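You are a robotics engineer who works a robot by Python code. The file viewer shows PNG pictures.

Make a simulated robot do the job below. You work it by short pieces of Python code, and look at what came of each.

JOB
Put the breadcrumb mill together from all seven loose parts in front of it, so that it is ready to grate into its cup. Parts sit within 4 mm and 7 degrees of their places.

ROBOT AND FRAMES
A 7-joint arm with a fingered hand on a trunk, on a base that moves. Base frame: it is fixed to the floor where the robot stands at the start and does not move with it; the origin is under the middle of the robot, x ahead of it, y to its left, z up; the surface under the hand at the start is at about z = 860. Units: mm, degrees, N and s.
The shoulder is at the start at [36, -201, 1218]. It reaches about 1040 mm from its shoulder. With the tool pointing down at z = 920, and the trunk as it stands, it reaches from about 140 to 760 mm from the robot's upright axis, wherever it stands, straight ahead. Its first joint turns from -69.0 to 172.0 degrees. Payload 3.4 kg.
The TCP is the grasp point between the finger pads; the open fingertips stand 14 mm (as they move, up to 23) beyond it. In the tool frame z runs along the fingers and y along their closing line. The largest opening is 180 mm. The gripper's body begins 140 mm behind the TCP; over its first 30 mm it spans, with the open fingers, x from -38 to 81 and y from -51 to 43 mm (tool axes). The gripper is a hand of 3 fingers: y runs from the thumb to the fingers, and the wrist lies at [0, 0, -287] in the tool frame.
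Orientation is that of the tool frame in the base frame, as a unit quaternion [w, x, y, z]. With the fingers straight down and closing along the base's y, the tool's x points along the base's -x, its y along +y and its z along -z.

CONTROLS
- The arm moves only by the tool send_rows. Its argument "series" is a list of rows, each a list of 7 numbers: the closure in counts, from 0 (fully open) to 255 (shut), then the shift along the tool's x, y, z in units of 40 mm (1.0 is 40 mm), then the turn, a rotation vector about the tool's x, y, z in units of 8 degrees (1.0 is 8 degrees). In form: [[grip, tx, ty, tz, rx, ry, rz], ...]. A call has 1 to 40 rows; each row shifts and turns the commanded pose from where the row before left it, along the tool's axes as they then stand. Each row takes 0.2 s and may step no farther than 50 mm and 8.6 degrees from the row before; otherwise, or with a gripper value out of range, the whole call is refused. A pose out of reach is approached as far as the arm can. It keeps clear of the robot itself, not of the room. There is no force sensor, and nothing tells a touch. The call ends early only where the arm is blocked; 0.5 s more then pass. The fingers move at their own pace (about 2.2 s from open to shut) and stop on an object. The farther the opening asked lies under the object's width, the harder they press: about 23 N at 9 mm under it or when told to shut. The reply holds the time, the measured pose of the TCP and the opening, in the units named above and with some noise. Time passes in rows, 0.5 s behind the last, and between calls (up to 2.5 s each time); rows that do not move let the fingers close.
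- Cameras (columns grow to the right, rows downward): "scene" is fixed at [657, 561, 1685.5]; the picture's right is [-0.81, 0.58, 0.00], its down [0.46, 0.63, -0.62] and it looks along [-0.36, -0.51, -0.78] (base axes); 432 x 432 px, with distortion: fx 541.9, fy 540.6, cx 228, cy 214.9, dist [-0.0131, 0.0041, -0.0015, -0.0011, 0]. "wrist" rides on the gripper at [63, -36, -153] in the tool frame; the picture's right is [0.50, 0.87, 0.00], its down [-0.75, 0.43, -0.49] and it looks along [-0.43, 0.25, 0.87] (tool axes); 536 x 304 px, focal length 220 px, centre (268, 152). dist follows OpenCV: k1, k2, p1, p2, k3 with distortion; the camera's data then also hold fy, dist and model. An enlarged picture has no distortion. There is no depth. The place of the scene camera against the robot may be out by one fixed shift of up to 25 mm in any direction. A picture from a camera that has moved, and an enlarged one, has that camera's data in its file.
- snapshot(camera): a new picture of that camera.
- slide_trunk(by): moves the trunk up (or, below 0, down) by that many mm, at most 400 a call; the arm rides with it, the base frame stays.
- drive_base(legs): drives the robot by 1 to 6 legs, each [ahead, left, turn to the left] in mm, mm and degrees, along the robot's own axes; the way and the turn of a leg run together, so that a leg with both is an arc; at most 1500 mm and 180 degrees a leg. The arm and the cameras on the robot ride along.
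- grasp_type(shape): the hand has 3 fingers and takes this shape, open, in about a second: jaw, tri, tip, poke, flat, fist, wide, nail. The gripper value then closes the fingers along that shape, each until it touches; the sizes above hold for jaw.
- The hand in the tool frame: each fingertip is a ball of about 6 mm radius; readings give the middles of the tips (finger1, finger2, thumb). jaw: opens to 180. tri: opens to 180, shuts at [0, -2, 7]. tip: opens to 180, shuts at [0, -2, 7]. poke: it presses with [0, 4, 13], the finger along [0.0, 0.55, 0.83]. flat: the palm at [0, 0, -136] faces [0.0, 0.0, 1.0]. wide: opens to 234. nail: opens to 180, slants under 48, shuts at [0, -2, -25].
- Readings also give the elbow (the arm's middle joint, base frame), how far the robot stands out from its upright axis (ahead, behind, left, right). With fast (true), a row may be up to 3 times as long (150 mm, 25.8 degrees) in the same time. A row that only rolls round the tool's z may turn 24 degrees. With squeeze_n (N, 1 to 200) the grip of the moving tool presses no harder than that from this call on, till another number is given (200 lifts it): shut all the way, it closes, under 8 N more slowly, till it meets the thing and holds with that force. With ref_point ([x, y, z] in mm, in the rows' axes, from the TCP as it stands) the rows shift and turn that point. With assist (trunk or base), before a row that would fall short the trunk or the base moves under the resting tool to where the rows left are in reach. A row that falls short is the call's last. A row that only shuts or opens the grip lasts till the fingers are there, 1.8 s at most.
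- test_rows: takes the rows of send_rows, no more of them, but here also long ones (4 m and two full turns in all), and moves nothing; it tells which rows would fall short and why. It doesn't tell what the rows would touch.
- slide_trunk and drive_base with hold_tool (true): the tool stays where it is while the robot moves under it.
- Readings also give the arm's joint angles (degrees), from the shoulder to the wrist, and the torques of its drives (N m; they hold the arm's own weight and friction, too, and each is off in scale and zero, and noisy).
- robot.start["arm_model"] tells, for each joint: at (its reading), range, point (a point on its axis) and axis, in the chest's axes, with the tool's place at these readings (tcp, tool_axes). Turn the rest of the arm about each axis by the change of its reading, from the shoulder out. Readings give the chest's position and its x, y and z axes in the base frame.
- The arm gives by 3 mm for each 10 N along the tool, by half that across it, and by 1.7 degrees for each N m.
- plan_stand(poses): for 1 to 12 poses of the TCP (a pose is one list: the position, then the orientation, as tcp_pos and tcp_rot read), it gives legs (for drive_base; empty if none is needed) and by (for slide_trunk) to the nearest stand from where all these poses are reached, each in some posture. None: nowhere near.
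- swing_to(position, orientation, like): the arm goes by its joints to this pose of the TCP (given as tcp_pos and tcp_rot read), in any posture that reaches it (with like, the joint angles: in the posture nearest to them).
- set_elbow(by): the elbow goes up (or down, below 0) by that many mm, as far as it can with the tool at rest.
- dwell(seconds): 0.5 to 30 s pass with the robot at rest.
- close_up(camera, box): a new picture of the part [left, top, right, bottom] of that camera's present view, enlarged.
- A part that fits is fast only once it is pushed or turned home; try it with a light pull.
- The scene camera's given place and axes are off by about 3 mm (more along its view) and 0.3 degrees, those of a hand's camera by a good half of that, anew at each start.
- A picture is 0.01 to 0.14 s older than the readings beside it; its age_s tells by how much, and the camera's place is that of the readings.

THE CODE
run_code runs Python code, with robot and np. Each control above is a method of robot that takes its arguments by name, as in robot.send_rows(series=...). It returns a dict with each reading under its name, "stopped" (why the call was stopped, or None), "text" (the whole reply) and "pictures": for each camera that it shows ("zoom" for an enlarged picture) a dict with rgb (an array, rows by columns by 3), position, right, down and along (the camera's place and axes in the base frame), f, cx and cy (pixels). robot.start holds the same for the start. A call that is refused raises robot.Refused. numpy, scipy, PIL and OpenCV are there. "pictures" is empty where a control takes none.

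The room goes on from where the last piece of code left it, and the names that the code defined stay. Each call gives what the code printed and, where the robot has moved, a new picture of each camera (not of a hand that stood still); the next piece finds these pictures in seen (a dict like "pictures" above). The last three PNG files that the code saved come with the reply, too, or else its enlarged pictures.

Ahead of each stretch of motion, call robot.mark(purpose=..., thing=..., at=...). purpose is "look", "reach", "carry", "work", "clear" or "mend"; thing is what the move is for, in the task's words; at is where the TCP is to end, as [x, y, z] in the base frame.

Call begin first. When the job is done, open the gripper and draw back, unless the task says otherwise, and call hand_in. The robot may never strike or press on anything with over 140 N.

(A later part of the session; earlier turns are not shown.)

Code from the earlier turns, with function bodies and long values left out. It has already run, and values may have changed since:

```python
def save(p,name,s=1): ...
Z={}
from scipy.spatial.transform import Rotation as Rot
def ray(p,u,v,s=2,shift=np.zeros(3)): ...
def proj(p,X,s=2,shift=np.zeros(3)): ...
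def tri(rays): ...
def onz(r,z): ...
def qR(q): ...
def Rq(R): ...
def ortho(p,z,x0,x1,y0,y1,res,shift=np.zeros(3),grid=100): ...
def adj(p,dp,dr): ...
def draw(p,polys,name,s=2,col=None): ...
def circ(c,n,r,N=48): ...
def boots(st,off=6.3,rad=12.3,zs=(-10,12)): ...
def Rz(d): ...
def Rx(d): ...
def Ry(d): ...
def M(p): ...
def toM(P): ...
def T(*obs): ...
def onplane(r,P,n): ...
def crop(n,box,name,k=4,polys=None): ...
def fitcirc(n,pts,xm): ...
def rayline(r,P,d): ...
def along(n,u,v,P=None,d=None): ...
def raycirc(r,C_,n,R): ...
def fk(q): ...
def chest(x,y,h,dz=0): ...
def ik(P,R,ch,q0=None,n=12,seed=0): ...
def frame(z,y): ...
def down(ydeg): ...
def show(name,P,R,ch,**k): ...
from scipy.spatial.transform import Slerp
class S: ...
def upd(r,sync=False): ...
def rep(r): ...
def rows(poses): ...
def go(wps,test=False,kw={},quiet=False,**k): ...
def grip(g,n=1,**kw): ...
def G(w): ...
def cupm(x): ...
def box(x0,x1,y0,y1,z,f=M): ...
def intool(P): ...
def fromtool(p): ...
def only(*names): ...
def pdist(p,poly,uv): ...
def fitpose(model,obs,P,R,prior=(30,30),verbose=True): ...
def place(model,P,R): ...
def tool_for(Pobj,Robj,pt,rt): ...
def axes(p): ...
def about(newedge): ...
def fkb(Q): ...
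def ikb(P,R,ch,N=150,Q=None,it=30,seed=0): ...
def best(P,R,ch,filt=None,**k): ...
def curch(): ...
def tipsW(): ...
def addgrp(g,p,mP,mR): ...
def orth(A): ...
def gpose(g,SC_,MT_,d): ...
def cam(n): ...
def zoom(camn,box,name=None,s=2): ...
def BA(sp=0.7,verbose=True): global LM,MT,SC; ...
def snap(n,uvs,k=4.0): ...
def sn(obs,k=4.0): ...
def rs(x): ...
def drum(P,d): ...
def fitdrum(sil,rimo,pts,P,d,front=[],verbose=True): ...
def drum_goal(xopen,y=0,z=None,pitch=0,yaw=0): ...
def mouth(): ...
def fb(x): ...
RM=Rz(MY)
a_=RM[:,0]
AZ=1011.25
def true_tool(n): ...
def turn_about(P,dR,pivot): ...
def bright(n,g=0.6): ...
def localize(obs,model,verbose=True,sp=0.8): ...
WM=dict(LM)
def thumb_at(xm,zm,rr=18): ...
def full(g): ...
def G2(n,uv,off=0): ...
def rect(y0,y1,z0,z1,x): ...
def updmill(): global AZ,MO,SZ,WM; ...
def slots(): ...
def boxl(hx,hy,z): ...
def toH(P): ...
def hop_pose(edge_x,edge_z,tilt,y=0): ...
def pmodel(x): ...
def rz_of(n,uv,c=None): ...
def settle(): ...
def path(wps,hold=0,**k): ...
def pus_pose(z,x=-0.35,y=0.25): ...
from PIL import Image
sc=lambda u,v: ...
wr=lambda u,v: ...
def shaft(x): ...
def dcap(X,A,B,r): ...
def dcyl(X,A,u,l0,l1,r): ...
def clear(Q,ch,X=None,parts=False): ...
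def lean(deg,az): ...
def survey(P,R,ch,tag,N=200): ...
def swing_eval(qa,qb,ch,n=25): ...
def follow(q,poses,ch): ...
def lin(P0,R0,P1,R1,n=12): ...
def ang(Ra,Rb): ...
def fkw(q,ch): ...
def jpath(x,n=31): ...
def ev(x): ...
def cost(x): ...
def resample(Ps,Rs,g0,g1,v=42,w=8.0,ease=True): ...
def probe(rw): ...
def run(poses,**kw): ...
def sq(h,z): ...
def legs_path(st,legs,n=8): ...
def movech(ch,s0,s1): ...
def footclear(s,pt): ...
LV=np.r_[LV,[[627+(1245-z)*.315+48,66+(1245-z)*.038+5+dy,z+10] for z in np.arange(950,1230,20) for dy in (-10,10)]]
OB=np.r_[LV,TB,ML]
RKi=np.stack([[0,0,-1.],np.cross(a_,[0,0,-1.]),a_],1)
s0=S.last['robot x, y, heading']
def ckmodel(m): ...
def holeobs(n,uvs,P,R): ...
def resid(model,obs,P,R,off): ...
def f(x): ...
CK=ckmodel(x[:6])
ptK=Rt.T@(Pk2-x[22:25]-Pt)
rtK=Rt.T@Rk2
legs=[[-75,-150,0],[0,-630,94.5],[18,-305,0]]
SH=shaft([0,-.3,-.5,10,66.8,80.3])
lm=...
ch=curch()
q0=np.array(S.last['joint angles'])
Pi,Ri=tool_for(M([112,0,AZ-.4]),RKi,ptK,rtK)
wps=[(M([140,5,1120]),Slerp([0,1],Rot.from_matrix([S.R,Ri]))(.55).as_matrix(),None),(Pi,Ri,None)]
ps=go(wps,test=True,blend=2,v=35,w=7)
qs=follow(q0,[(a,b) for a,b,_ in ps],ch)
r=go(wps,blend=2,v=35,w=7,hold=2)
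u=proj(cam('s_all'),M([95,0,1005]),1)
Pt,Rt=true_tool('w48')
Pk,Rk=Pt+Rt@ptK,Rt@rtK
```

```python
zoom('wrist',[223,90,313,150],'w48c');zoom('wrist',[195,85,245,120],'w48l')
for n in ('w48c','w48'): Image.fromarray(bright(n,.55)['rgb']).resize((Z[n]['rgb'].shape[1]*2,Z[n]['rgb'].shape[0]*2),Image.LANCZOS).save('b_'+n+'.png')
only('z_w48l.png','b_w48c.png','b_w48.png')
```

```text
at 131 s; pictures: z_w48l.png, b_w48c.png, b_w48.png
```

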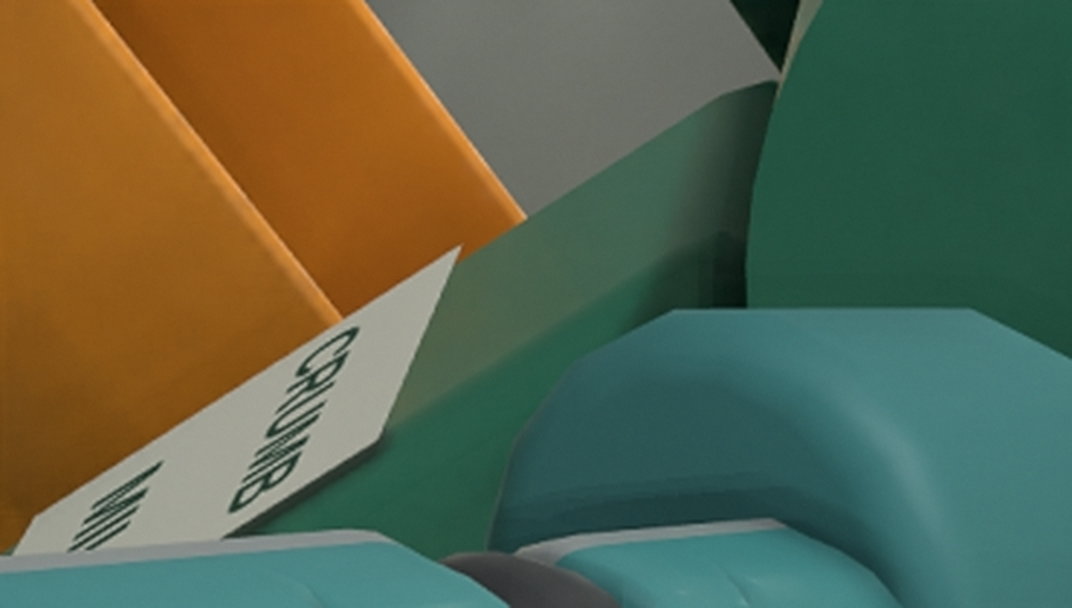

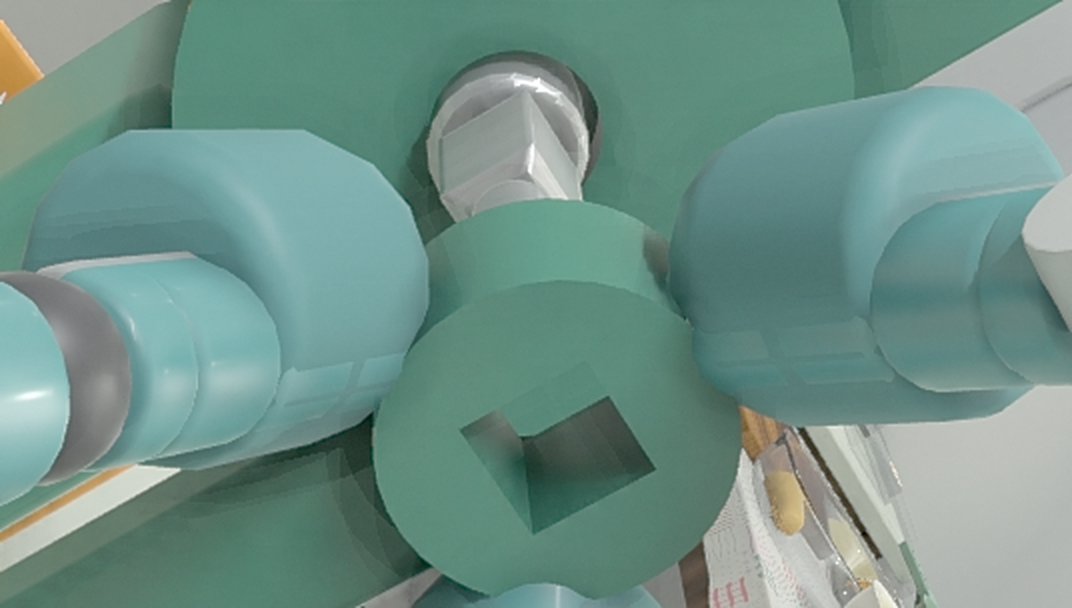

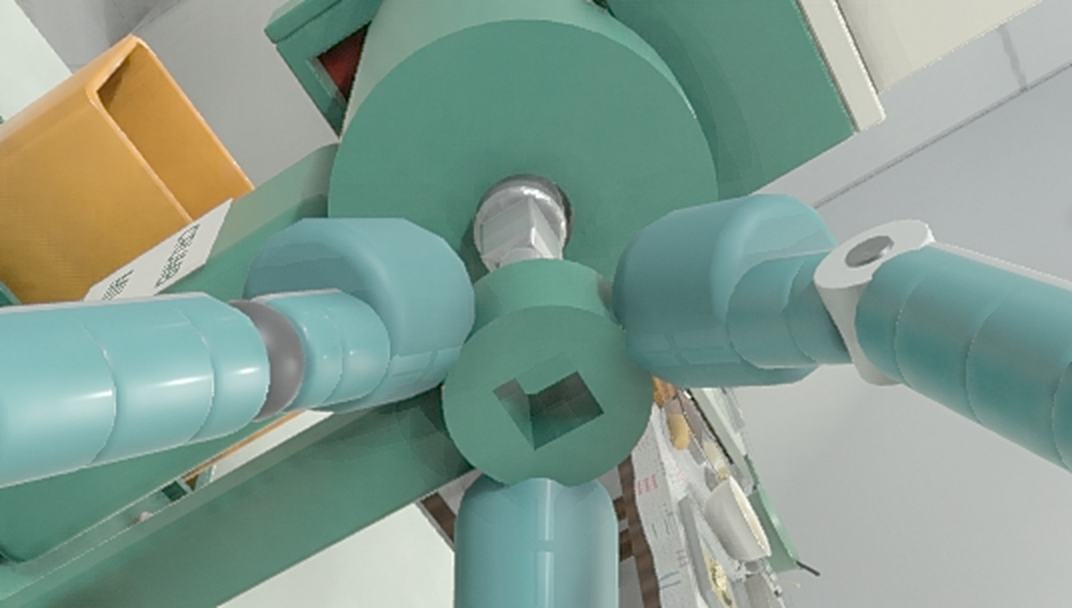

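```python
WS=dict(WM);WS.update(SH);WS['face']=circ(M([48.1,0,AZ]),a_,34,96)
localize([('w48','face',[(328,210),(345,135),(400,66),(520,19),(640,52),(700,135),(717,195)]),('w48','so4',[(857,132)]),('w48b','bolt3',[(190,210)]),('w48c','A',[(532,141)]),('w48c','D',[(442,196)])],WS,sp=1.0)
Pt,Rt=true_tool('w48');Pk,Rk=Pt+Rt@ptK,Rt@rtK;print(toM(Pk),Pt-S.mP,Pt-S.P)
ob=holeobs('w48c',[(459,430),(587,361),(656,468),(534,534)],Pk,Rk)+[('w48c','top',[(373,440),(410,350),(555,281),(670,310),(741,440),(440,565),(700,535)]),('w48c','bot',[(450,228),(545,199),(630,214)]),('w48b','kn',[(229,548)]),
 ('s48','bot',[(494,520),(480,480),(455,440)]),('s48','top',[(400,608),(375,604),(390,555)])]+holeobs('s48',[(356,569)],Pk,Rk)
Pk,Rk=fitpose(CK,ob,Pk,Rk,prior=(2,2))
print('hub top',toM(Pk),'front',toM(Pk-15*Rk[:,2]),'\n',(RM.T@Rk).round(3),'rot err',np.degrees(Rot.from_matrix(RM.T@Rk@RKi.T@RM).as_rotvec()).round(2))
print(Rt.T@(Pk-Pt),ptK)
draw(bright('w48c'),place(CK,Pk,Rk)+lm,'o1.png');draw(cam('s48'),place(CK,Pk,Rk)+lm,'o3.png')
```

```text
loc [-0.56  0.56 -0.07  0.04  0.   -0.01] [ -0.1  -0.2  -0.3   0.2   0.6  -0.5  -0.1 -13.9 -28.9   0.1   0.1   0.5   0.1   0.2   0. ]
[ 112.05    0.77 1010.72] [-0.02  0.59  0.12] [-0.05  0.78  0.78]
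dx [ 0.79 -0.48  0.49 -0.45 -0.11  0.96] res [-0.  -0.1 -0.1 -0.1  0.  -0.  -0.1 -0.   0.1 -0.  -0.1 -0.  -0.1 -0.3 -0.2 -0.2 -0.3 -0.1  0.  -0.  -0.  -0.1 -0.1 -0.2 -0.2  0.5  0.2  0.2] sd [0.17 0.11 0.12 0.49 0.42 0.94]
hub top [ 112.77    0.19 1011.21] front [  97.77   -0.11 1011.13] 
 [[ 0.01 -0.02  1.  ]
 [-0.01  1.    0.02]
 [-1.   -0.01  0.01]] rot err [-0.35 -0.34  1.14]
[1.15 1.62 0.88] [0.46 1.84 1.64]
at 131 s; pictures: o1.png, o3.png
```

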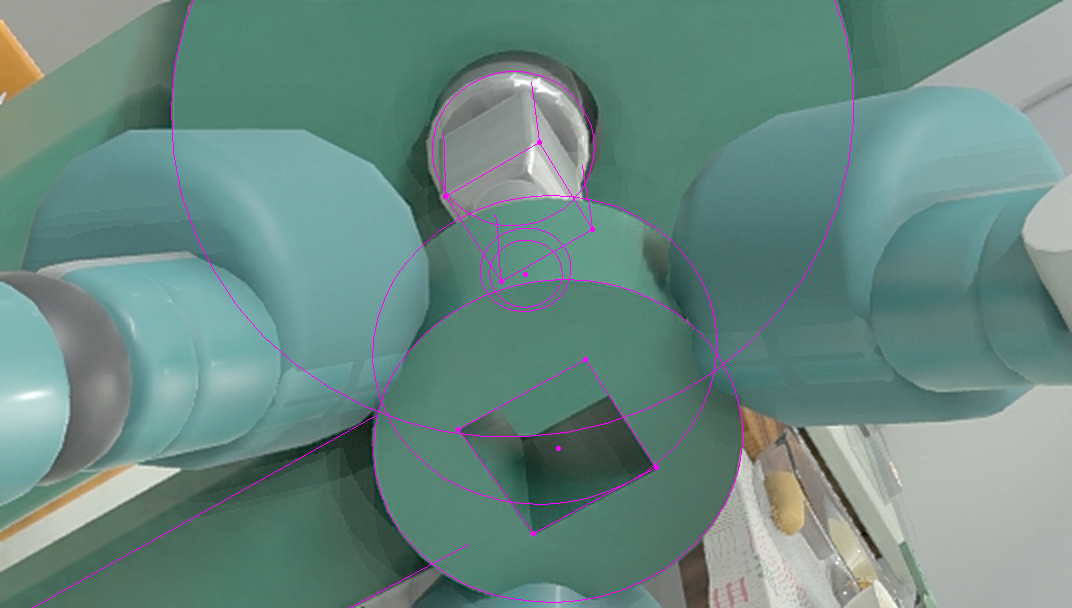

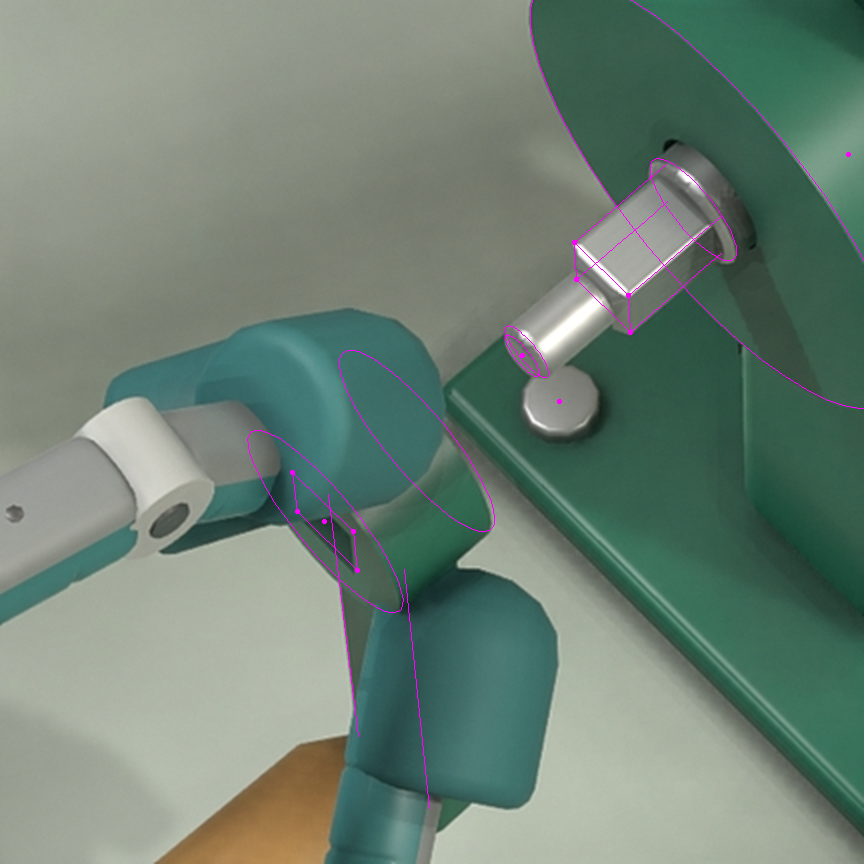

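```python
print(S.P,toM(Pk))
off=RM@np.array([0,0.0,-1.1])
Rn=Rot.from_rotvec(np.radians(RM@np.array([0,0.3,-0.6]))).as_matrix()@S.R
PK0=S.P+off-a_*(toM(Pk)[0])   # commanded TCP for hub top at x_M=0
robot.mark(purpose='carry',thing='crank',at=[float(v) for v in PK0+a_*66])
r=go([(PK0+a_*100,Rn,None,12),(PK0+a_*86,None,None,8),(PK0+a_*77,None,None,4)],hold=1)
print(RM.T@(S.mP-S.P))
zoom('wrist',[193,65,343,170],'w49');u=proj(cam('s_all'),M([70,0,1005]),1);bxS=[int(u[0])-36,int(u[1])-36,int(u[0])+36,int(u[1])+36];zoom('scene',bxS,'s49')
ptK2=Rt.T@(Pk-Pt);rtK2=Rt.T@Rk
Pt,Rt=true_tool('w49');Pk,Rk=Pt+Rt@ptK2,Rt@rtK2;print(toM(Pk))
draw(bright('w49'),place(CK,Pk,Rk)+lm,'o1.png');draw(cam('s49'),place(CK,Pk,Rk)+lm,'o3.png');only('z_s49.png','o1.png','o3.png')
```

```text
[ 529.63  271.41 1008.64] [ 112.77    0.19 1011.21]
t 132.4 stop None tcp [495.5, 267.8, 1008.7] err [1.3 1.6 1.2] [ 0.06 -0.19  0.02] w 24.6 
  tips [[14.6, 9.7, 6.0], [-13.4, 8.8, 6.6], [0.2, -16.6, 5.7]] 
  q [44.3, 27.9, -48.1, 66.2, 140.6, -59.5, -33.4] elb [953.1, -27.1, 1117.1] tq [22.2, 1.76, 6.08, 6.56, 1.16, -0.03, -0.05]
[1.47 1.38 1.16]
[  77.52    0.28 1009.72]
at 133 s; pictures: scene, wrist, z_s49.png, o1.png, o3.png
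```

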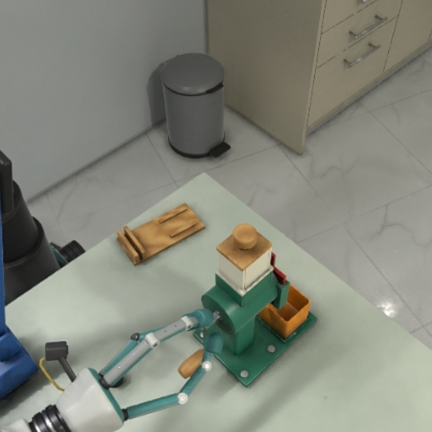

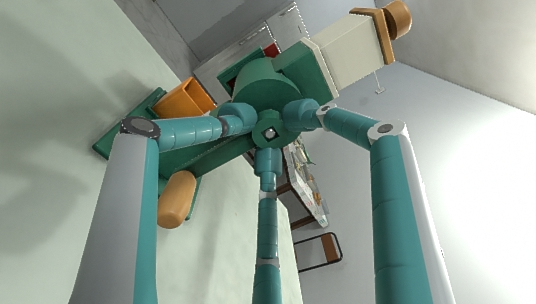

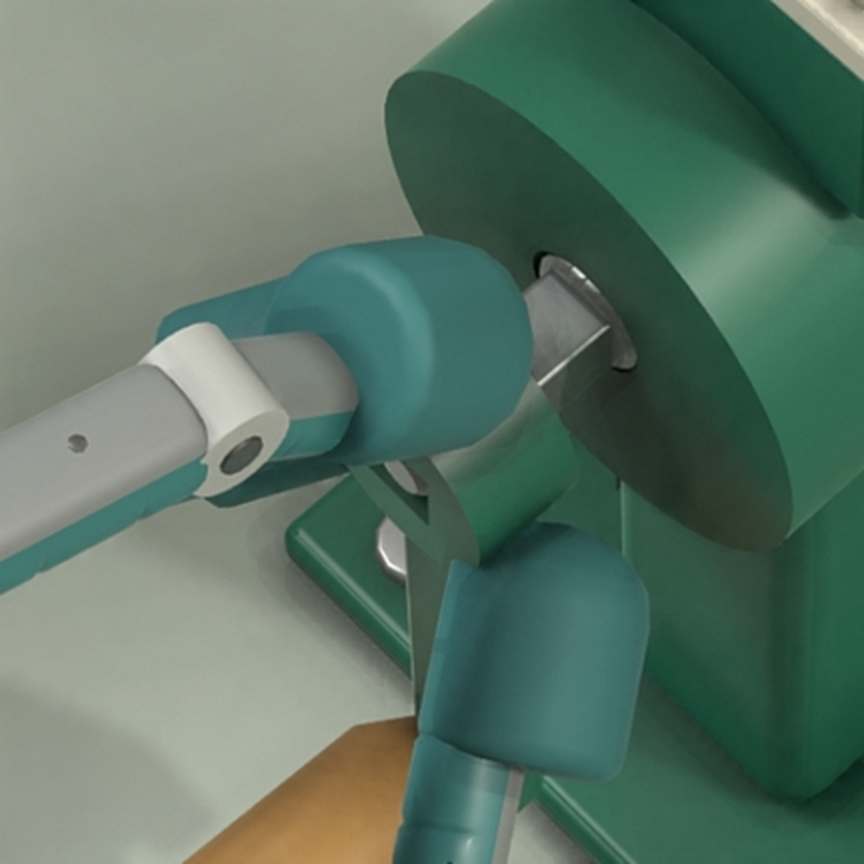

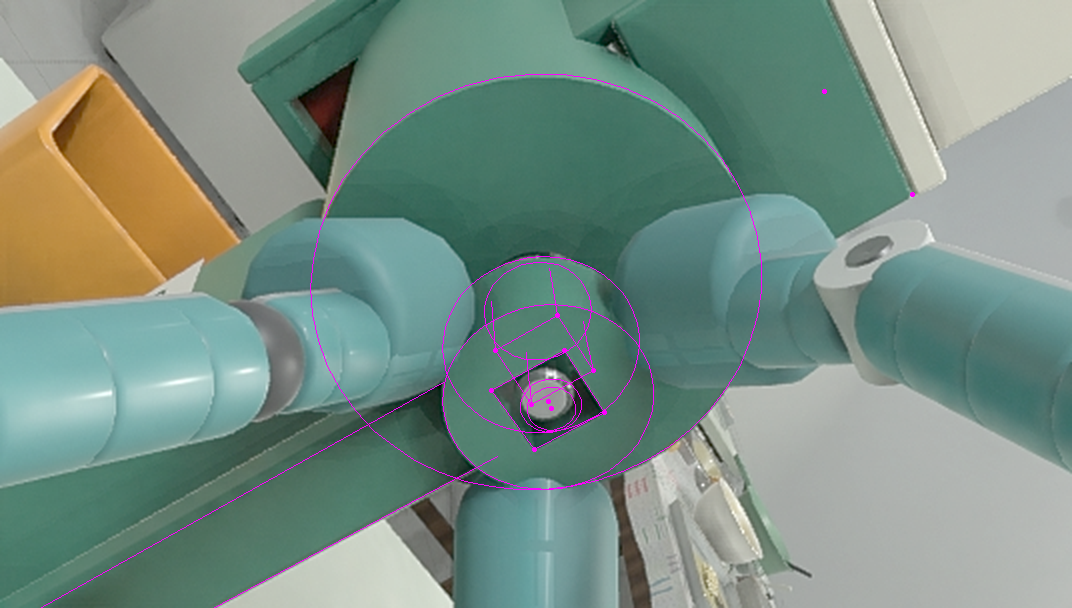

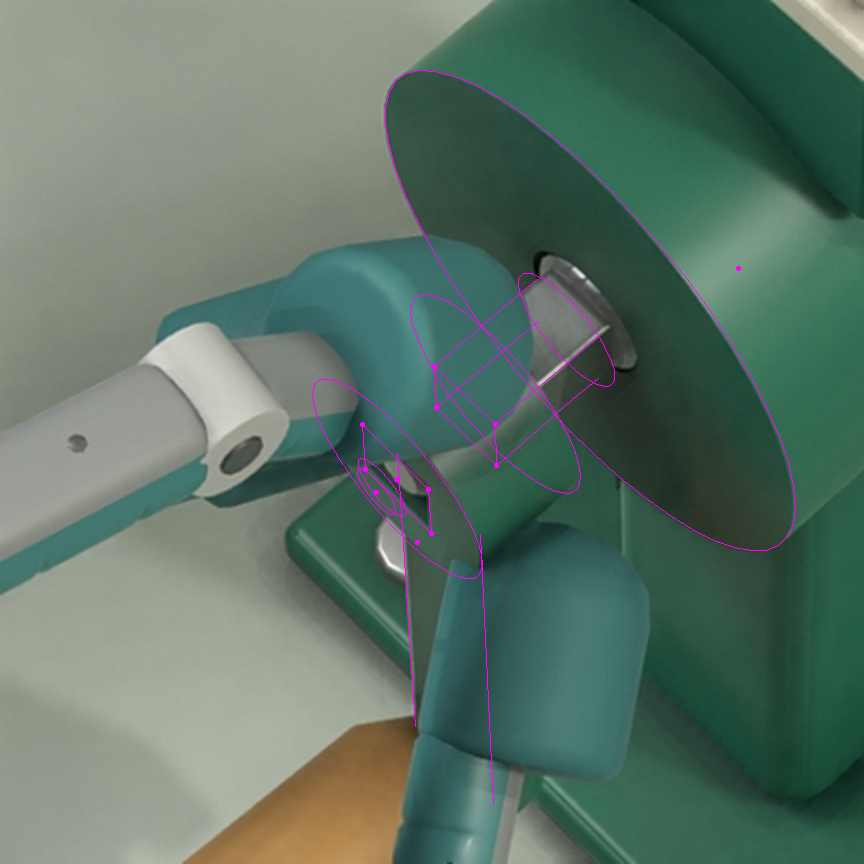

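```python
zoom('wrist',[245,115,295,145],'w49c')
u=proj(cam('s_all'),M([60,0,1010]),1);zoom('scene',[int(u[0])-22,int(u[1])-22,int(u[0])+22,int(u[1])+22],'s49c')
def bsave(n,g=.55): Image.fromarray(bright(n,g)['rgb']).resize((Z[n]['rgb'].shape[1]*2,Z[n]['rgb'].shape[0]*2),Image.LANCZOS).save('b_'+n+'.png')
bsave('w49c',.5);bsave('s49c',.7);only('b_w49c.png','b_s49c.png')
```

```text
at 133 s; pictures: z_s49c.png, b_w49c.png, b_s49c.png
```

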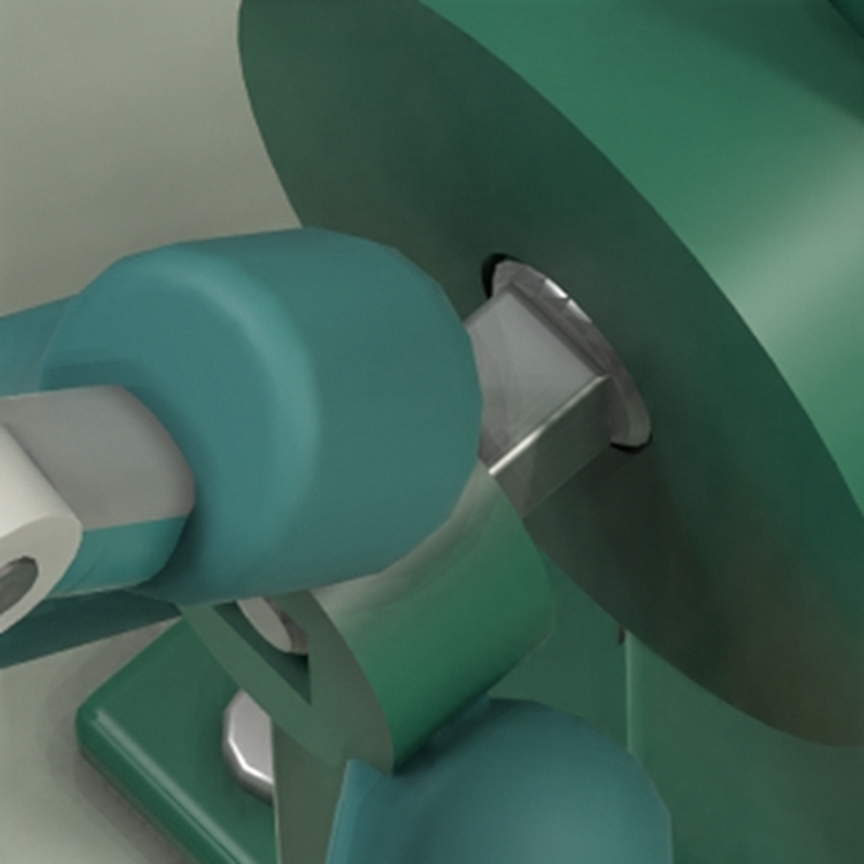

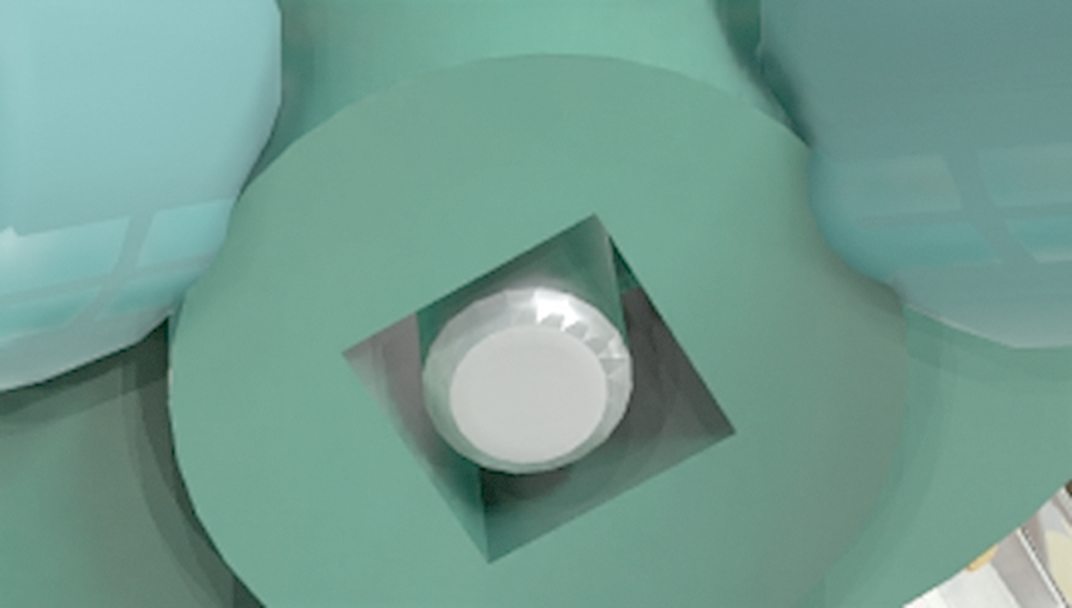

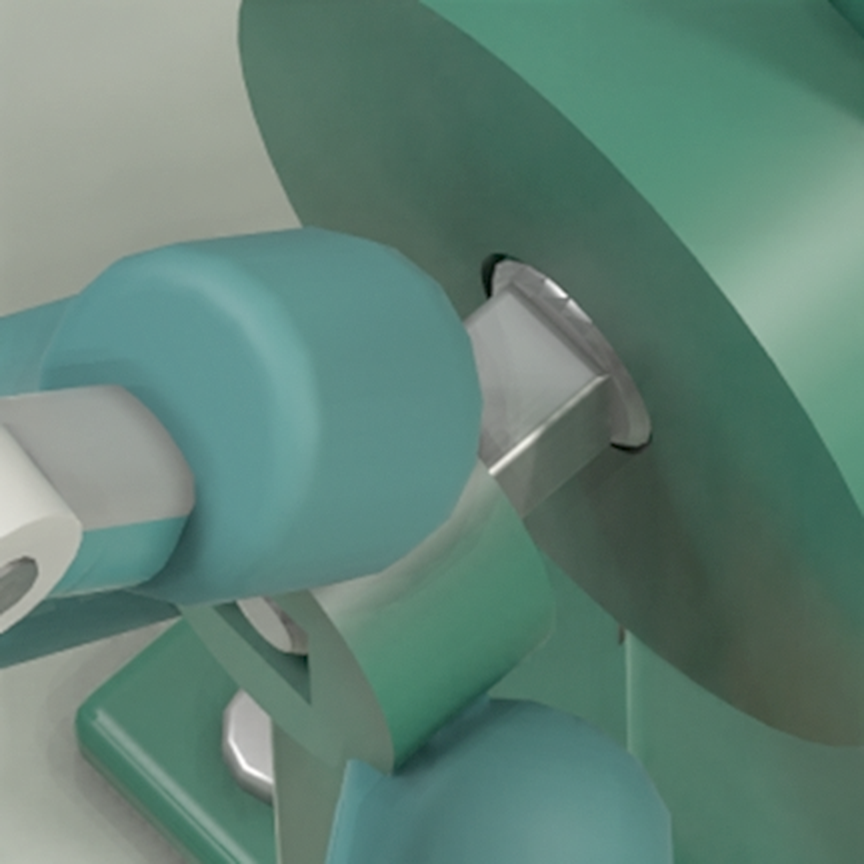

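```python
PK0=PK0+RM@np.array([0,-.4,-.5])
r=go([(PK0+a_*70,None,None,3)],hold=1)
print(RM.T@(S.mP-S.P))
zoom('wrist',[245,115,295,145],'w50c');u=proj(cam('s_all'),M([60,0,1010]),1);bxC=[int(u[0])-26,int(u[1])-26,int(u[0])+26,int(u[1])+26];zoom('scene',bxC,'s50c')
Pt,Rt=true_tool('w50c');Pk,Rk=Pt+Rt@ptK2,Rt@rtK2;print(toM(Pk))
bsave('w50c',.5);only('b_w50c.png','z_s50c.png')
```

```text
t 133.7 stop None tcp [488.3, 265.4, 1007.3] err [0.9 0.6 0.3] [ 0.   -0.1  -0.03] w 24.6 
  tips [[14.6, 9.7, 6.0], [-13.4, 8.8, 6.6], [0.2, -16.6, 5.7]] 
  q [44.2, 27.2, -48.2, 66.2, 140.2, -59.0, -33.3] elb [948.9, -26.2, 1117.0] tq [23.11, 2.02, 6.22, 5.72, 0.89, -0.2, -0.03]
[1.   0.45 0.26]
[  70.53   -0.45 1009.58]
at 134 s; pictures: scene, wrist, z_w50c.png, b_w50c.png, z_s50c.png
```

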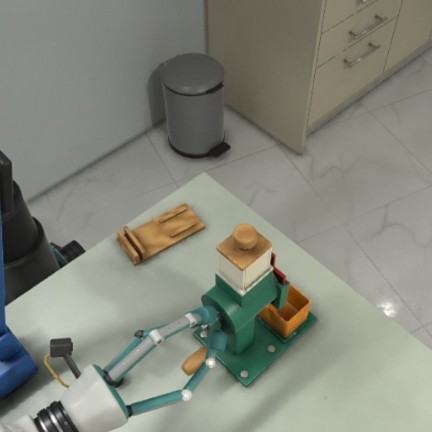

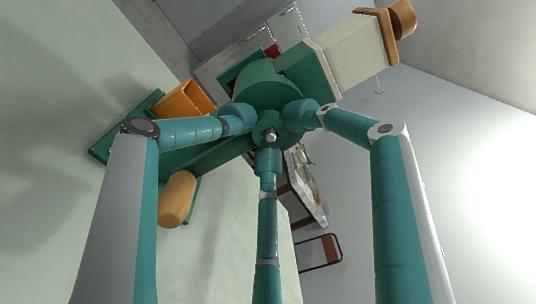

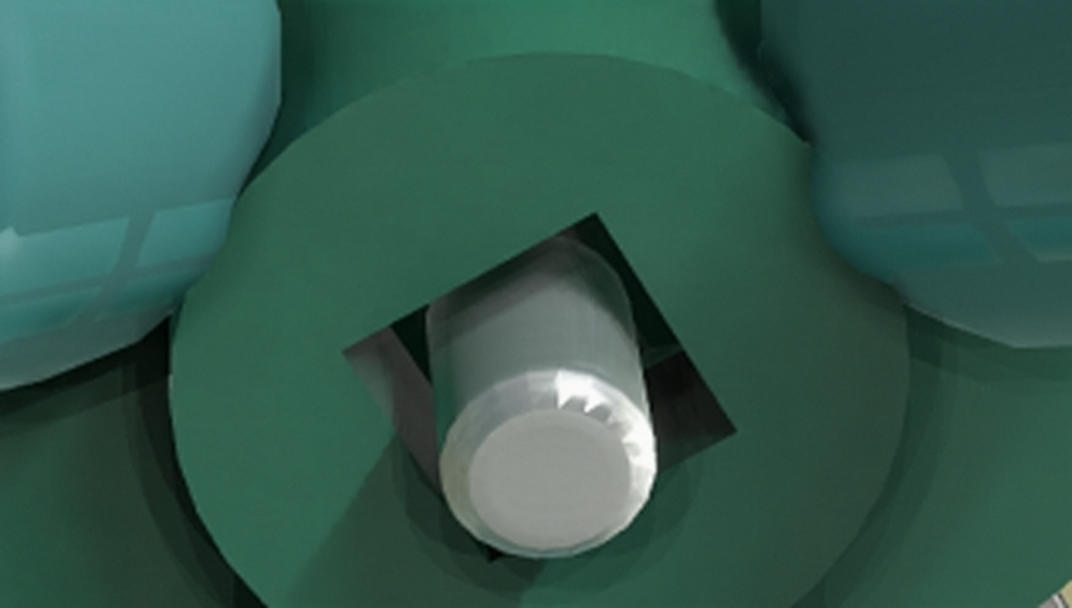

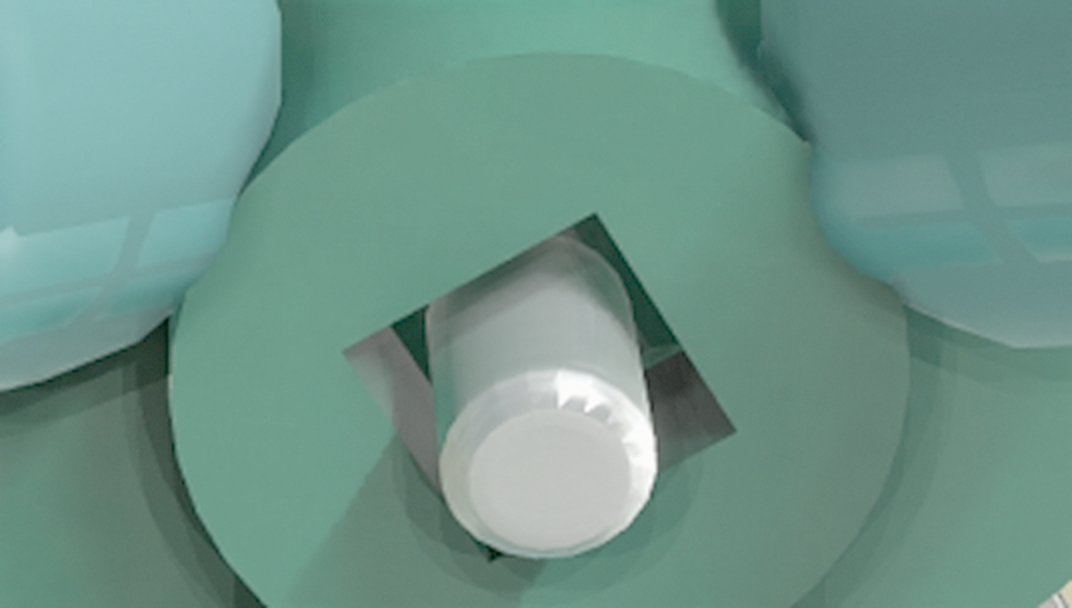

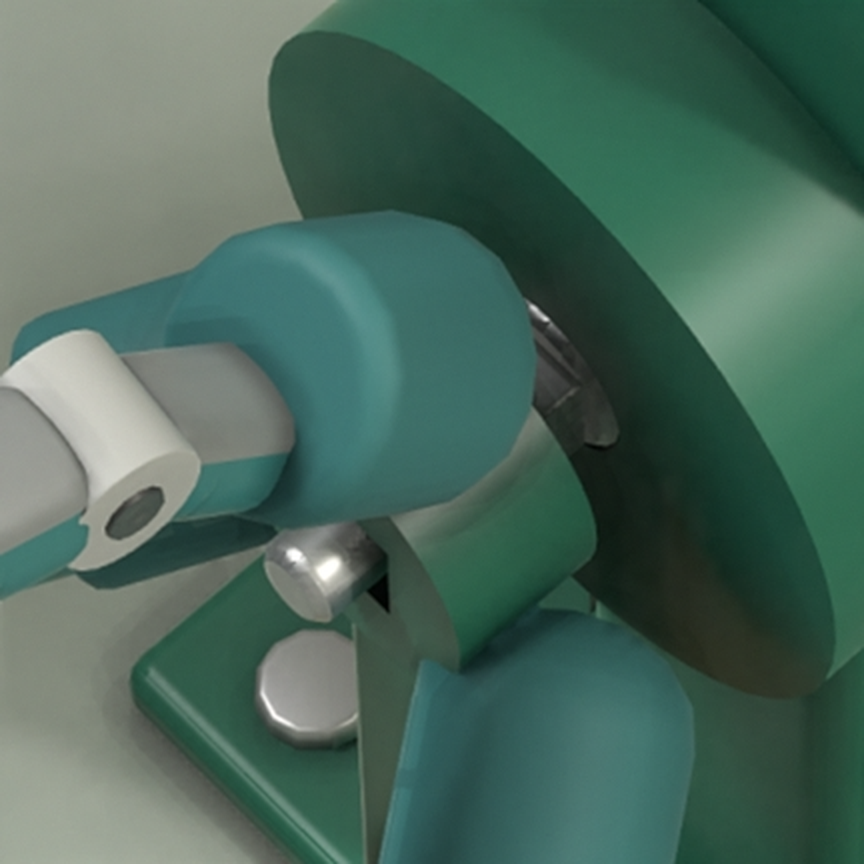

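```python
robot.mark(purpose='work',thing='crank',at=[float(v) for v in PK0+a_*63])
r=go([(PK0+a_*61.0,None,None,3)],hold=1)
print(RM.T@(S.mP-S.P))
zoom('wrist',[238,112,298,152],'w51c');zoom('scene',bxC,'s51c')
Pt,Rt=true_tool('w51c');Pk,Rk=Pt+Rt@ptK2,Rt@rtK2;print(toM(Pk))
draw(cam('s51c'),place(CK,Pk,Rk)+[WS['face']],'o1.png')
bsave('w51c',.5);only('b_w51c.png','z_s51c.png','o1.png')
```

```text
t 134.9 stop None tcp [481.5, 263.3, 1007.6] err [ 3.  -0.2  0.6] [ 0.23 -0.07 -0.11] w 24.5 
  tips [[14.6, 9.7, 6.0], [-13.4, 8.8, 6.6], [0.2, -16.6, 5.7]] 
  q [44.2, 26.6, -48.3, 66.4, 139.8, -58.3, -33.1] elb [942.2, -27.5, 1115.0] tq [21.82, -0.68, 5.17, 6.25, 0.89, 0.01, -0.04]
[ 2.97 -0.64  0.56]
[  63.47   -2.02 1009.49]
at 135 s; pictures: scene, wrist, b_w51c.png, z_s51c.png, o1.png
```

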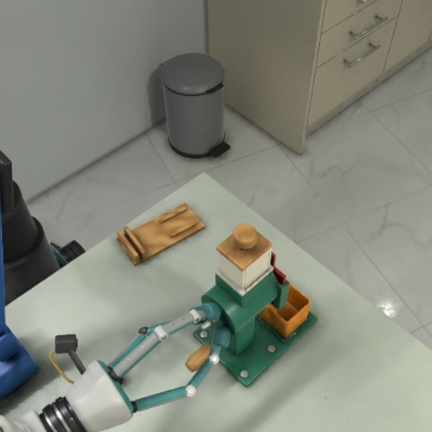

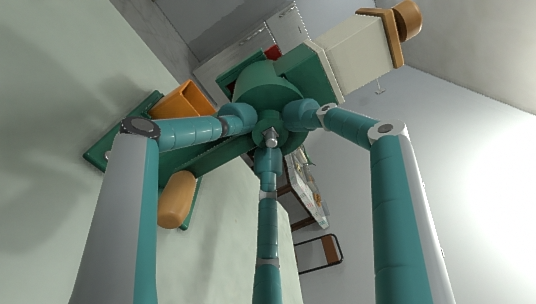

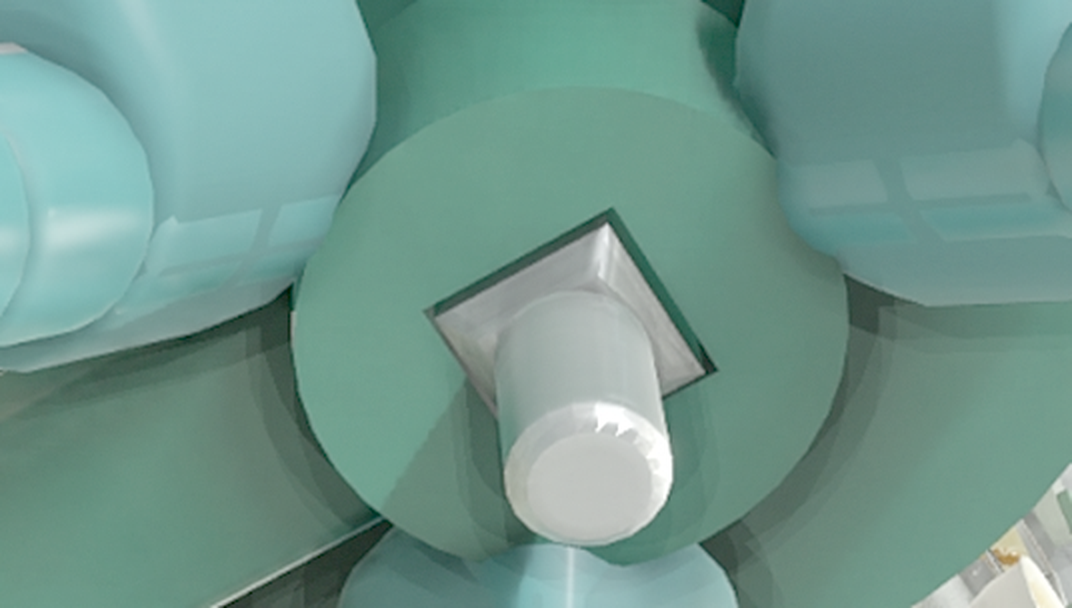

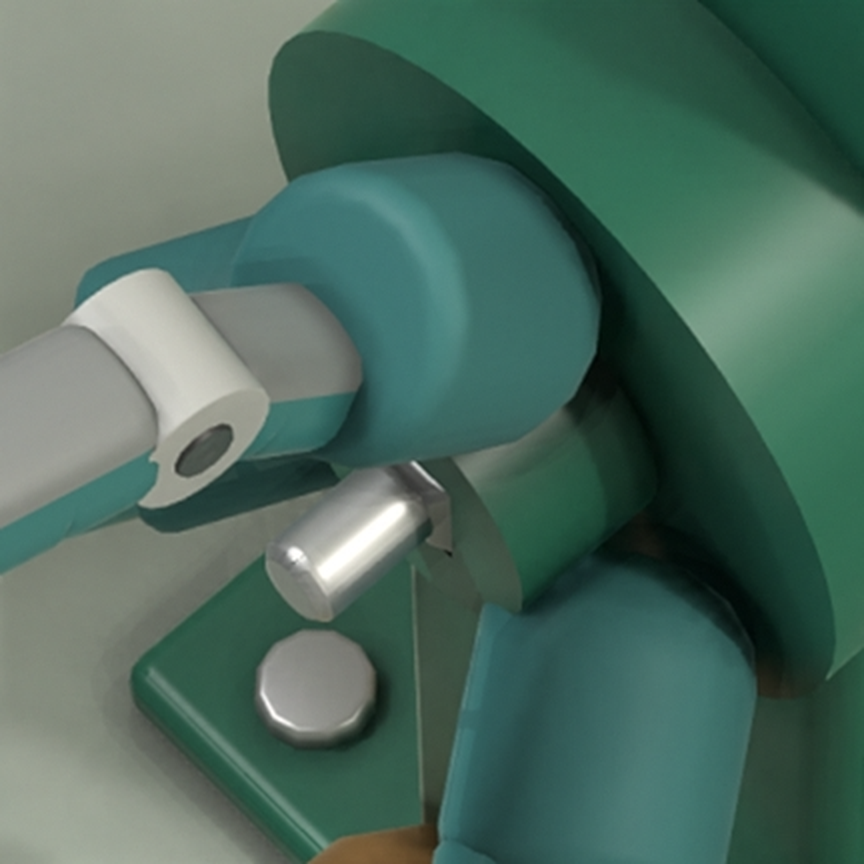

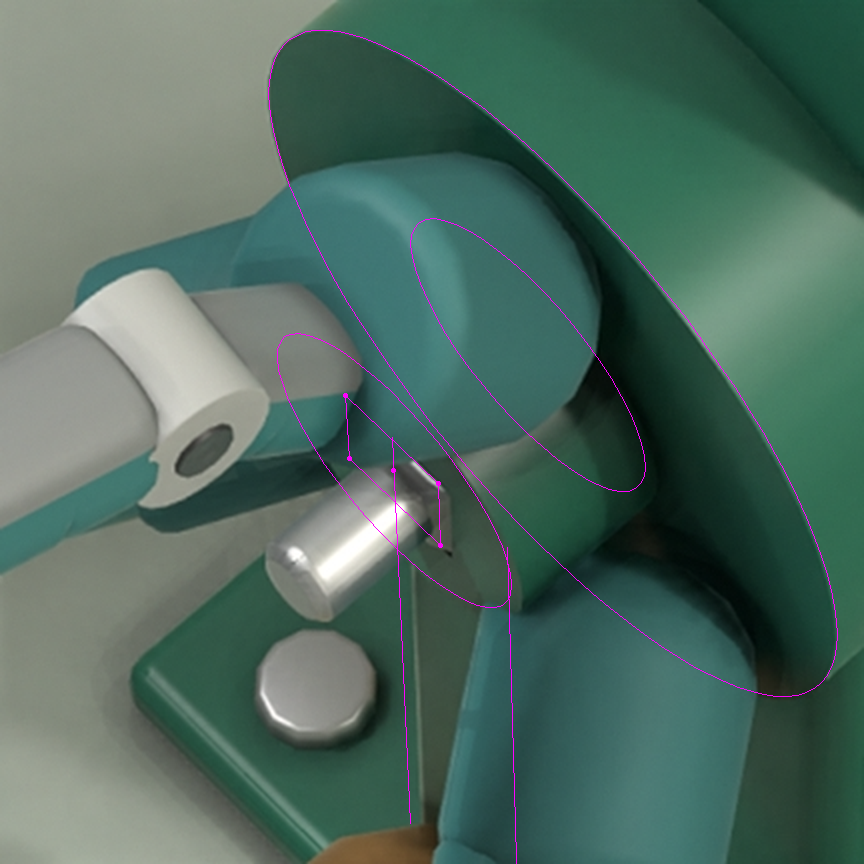

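```python
ch=curch();q0=np.array(S.last['joint angles']);CAP=np.array([612.6,195.7,861.])
KN=np.array([M([x,0,924]) for x in (60,80,105)]+[M([64,0,1010]),M([77,0,1010])])
for ld,az,ty in [(0,0,127),(6,90,127),(9,90,127),(9,70,127),(9,67,127),(9,90,150),(9,110,110),(12,80,140)]:
    R=lean(ld,az)@down(ty);P=CAP+[0,0,11]-7*R[:,2]
    Q,m,pts=ikb(P,R,ch,N=160);k=np.where((Q[:,5]<0)&(Q[:,0]>20))[0];k=k[np.argsort(pts[k,3,2])];d=clear(Q[k],ch,LV)
    print(ld,az,ty,[(int(pts[i,3,2]),int(x)) for i,x in zip(k[::3],d[::3])])
R=lean(9,80)@down(135);P=CAP+[0,0,11]-7*R[:,2]
Pm=M([150,-5,1010]);Rm=Slerp([0,1],Rot.from_matrix([S.R,R]))(.35).as_matrix();Pp=P-R[:,2]*60+[0,8,0]
ps=lin(S.P,S.R,S.P+a_*45,S.R,3)+lin(S.P+a_*45,S.R,Pm,Rm,5)+lin(Pm,Rm,Pp,R,8)+lin(Pp,R,P,R,3)
for q in follow(q0,ps,ch): print(q.round(0),clear(q,ch,LV).round(0),(fkb(q[None])[2][0,3]@ch[1].T+ch[0]).round(0))
```

```text
0 0 127 [(1045, -35), (1053, -30), (1073, -24), (1087, -17), (1158, -1), (1272, -1), (1383, 0), (1448, -2)]
6 90 127 [(1078, -26), (1097, -8), (1110, 2), (1169, 22), (1327, 26), (1407, 28)]
9 90 127 [(1089, -19), (1103, -5), (1116, 5), (1181, 35), (1323, 43), (1397, 46)]
9 70 127 [(1080, -14), (1099, 3), (1105, 8), (1186, 35), (1324, 38), (1400, 39)]
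9 67 127 [(1078, -14), (1098, 4), (1103, 8), (1186, 34), (1325, 37), (1400, 37)]
9 90 150 [(1087, -22), (1109, 0), (1121, 9), (1205, 40), (1392, 46), (1412, 49)]
9 110 110 [(1084, -39), (1107, -15), (1141, 10), (1215, 39), (1336, 46), (1387, 47)]
12 80 140 [(1091, -18), (1111, 3), (1117, 9), (1203, 50), (1383, 60), (1394, 61)]
[ 44.  27. -48.  65. 140. -60. -34.] [73.] [ 952.  -25. 1114.]
[ 44.  28. -47.  65. 141. -61. -34.] [82.] [ 959.  -26. 1115.]
[ 44.  29. -47.  64. 141. -63. -34.] [92.] [ 966.  -28. 1117.]
[ 47.  32. -50.  69. 138. -61. -29.] [106.] [ 983.  -21. 1135.]
[ 50.  35. -54.  72. 134. -59. -24.] [111.] [ 996.  -14. 1155.]
[ 54.  37. -58.  75. 130. -59. -18.] [114.] [1005.   -6. 1175.]
[ 58.  38. -62.  78. 126. -59. -13.] [117.] [1011.    2. 1194.]
[ 62.  39. -66.  79. 122. -60.  -8.] [120.] [1013.    9. 1212.]
[ 65.  39. -70.  83. 117. -61.  -2.] [115.] [1014.   15. 1228.]
[ 68.  39. -74.  85. 112. -63.   3.] [109.] [1011.   22. 1242.]
[ 71.  38. -78.  87. 107. -65.   8.] [102.] [1005.   29. 1254.]
[ 74.  37. -82.  89. 102. -68.  13.] [95.] [ 996.   36. 1265.]
[ 76.  35. -85.  90.  99. -71.  17.] [89.] [ 983.   44. 1274.]
[ 78.  33. -88.  90.  95. -75.  21.] [82.] [ 968.   51. 1281.]
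[ 79.  30. -92.  91.  92. -78.  24.] [69.] [ 949.   59. 1287.]
[ 81.  27. -95.  90.  90. -82.  27.] [56.] [ 928.   65. 1291.]
[ 79.  27. -96.  90.  89. -81.  27.] [51.] [ 928.   63. 1281.]
[ 78.  26. -97.  90.  87. -79.  28.] [45.] [ 927.   61. 1271.]
[ 76.  26. -97.  90.  86. -78.  28.] [41.] [ 926.   59. 1261.]
at 135 s; pictures: none, as the robot has not moved
```

```python
Rcap=lean(9,85)@down(140);Pcap=CAP+[0,0,11]-7*Rcap[:,2];Pp=Pcap-Rcap[:,2]*60+[0,10,0]
RinsT=S.R.copy()
robot.mark(purpose='clear',thing='crank',at=[float(v) for v in S.P+a_*45])
r=go([(S.P+a_*1.5,None,G(46),3)],ease=False,hold=1)
print(r['width'])
P1=S.P+a_*45
wps=[(P1,None,G(48),25),(M([150,-5,1015]),Slerp([0,1],Rot.from_matrix([S.R,Rcap]))(.4).as_matrix(),None),(Pp+[0,5,25],Slerp([0,1],Rot.from_matrix([S.R,Rcap]))(.93).as_matrix(),None),(Pp,Rcap,G(46),20)]
ps=go(wps,test=True,blend=1.2,v=35,w=7.5,hold=2)
print([int(clear(q,ch,LV)[0]) for q in follow(q0,[(a,b) for a,b,_ in ps],ch)])
if r['width']>38:
    k=3
    run(ps[:k]) if False else None
    robot.mark(purpose='reach',thing='cap',at=[float(v) for v in Pcap])
    r=go(wps,blend=1.2,v=35,w=7.5,hold=2)
    print(clear(np.array(r['joint angles']),curch(),LV,parts=True).round(0))
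    u=proj(cam(seen['wrist']) if False else zoom('wrist',[0,0,536,304],'w52f'),CAP+[0,0,10],1);print(u)
    zoom('wrist',[int(u[0])-45,int(u[1])-28,int(u[0])+45,int(u[1])+28],'w52');zoom('scene',[170,290,260,380],'s52')
```

```text
t 135.9 stop None tcp [481.3, 263.1, 1007.3] err [ 1.3 -0.6  0.3] [ 0.24 -0.11  0.04] w 43.9 
  tips [[23.2, 13.6, 6.9], [-23.3, 13.3, 7.0], [0.4, -26.4, 6.5]] 
  q [44.2, 26.6, -48.3, 66.4, 139.7, -58.3, -33.1] elb [943.2, -24.6, 1116.3] tq [22.41, 1.7, 5.81, 5.72, 0.83, -0.26, -0.04]
43.9
18 every row is in reach
fingertips at the last pose, as now bent (base frame): [[587.0, 206.0, 934.0], [618.0, 243.0, 928.0], [634.0, 199.0, 935.0]]
[69, 84, 104, 110, 114, 118, 121, 119, 113, 105, 97, 89, 82, 72, 61, 59, 59, 59]
t 139.7 stop None tcp [613.0, 217.3, 940.9] err [-0.5  1.2  2.7] [ 0.16 -0.09 -0.05] w 47.2 
  tips [[25.5, 14.8, 6.9], [-25.8, 15.3, 6.7], [-0.4, -28.5, 6.6]] 
  q [79.8, 26.1, -93.2, 89.8, 89.1, -84.4, 22.3] elb [918.7, 61.5, 1292.7] tq [24.25, -0.87, 8.96, 1.13, -0.7, -0.11, 0.09]
[[ 56. 123.  62.  87.  88. 179. 118.  80. 155. 185.  83.]]
[266.6   98.51]
at 140 s; pictures: scene, wrist, z_w52f.png, z_w52.png, z_s52.png
```

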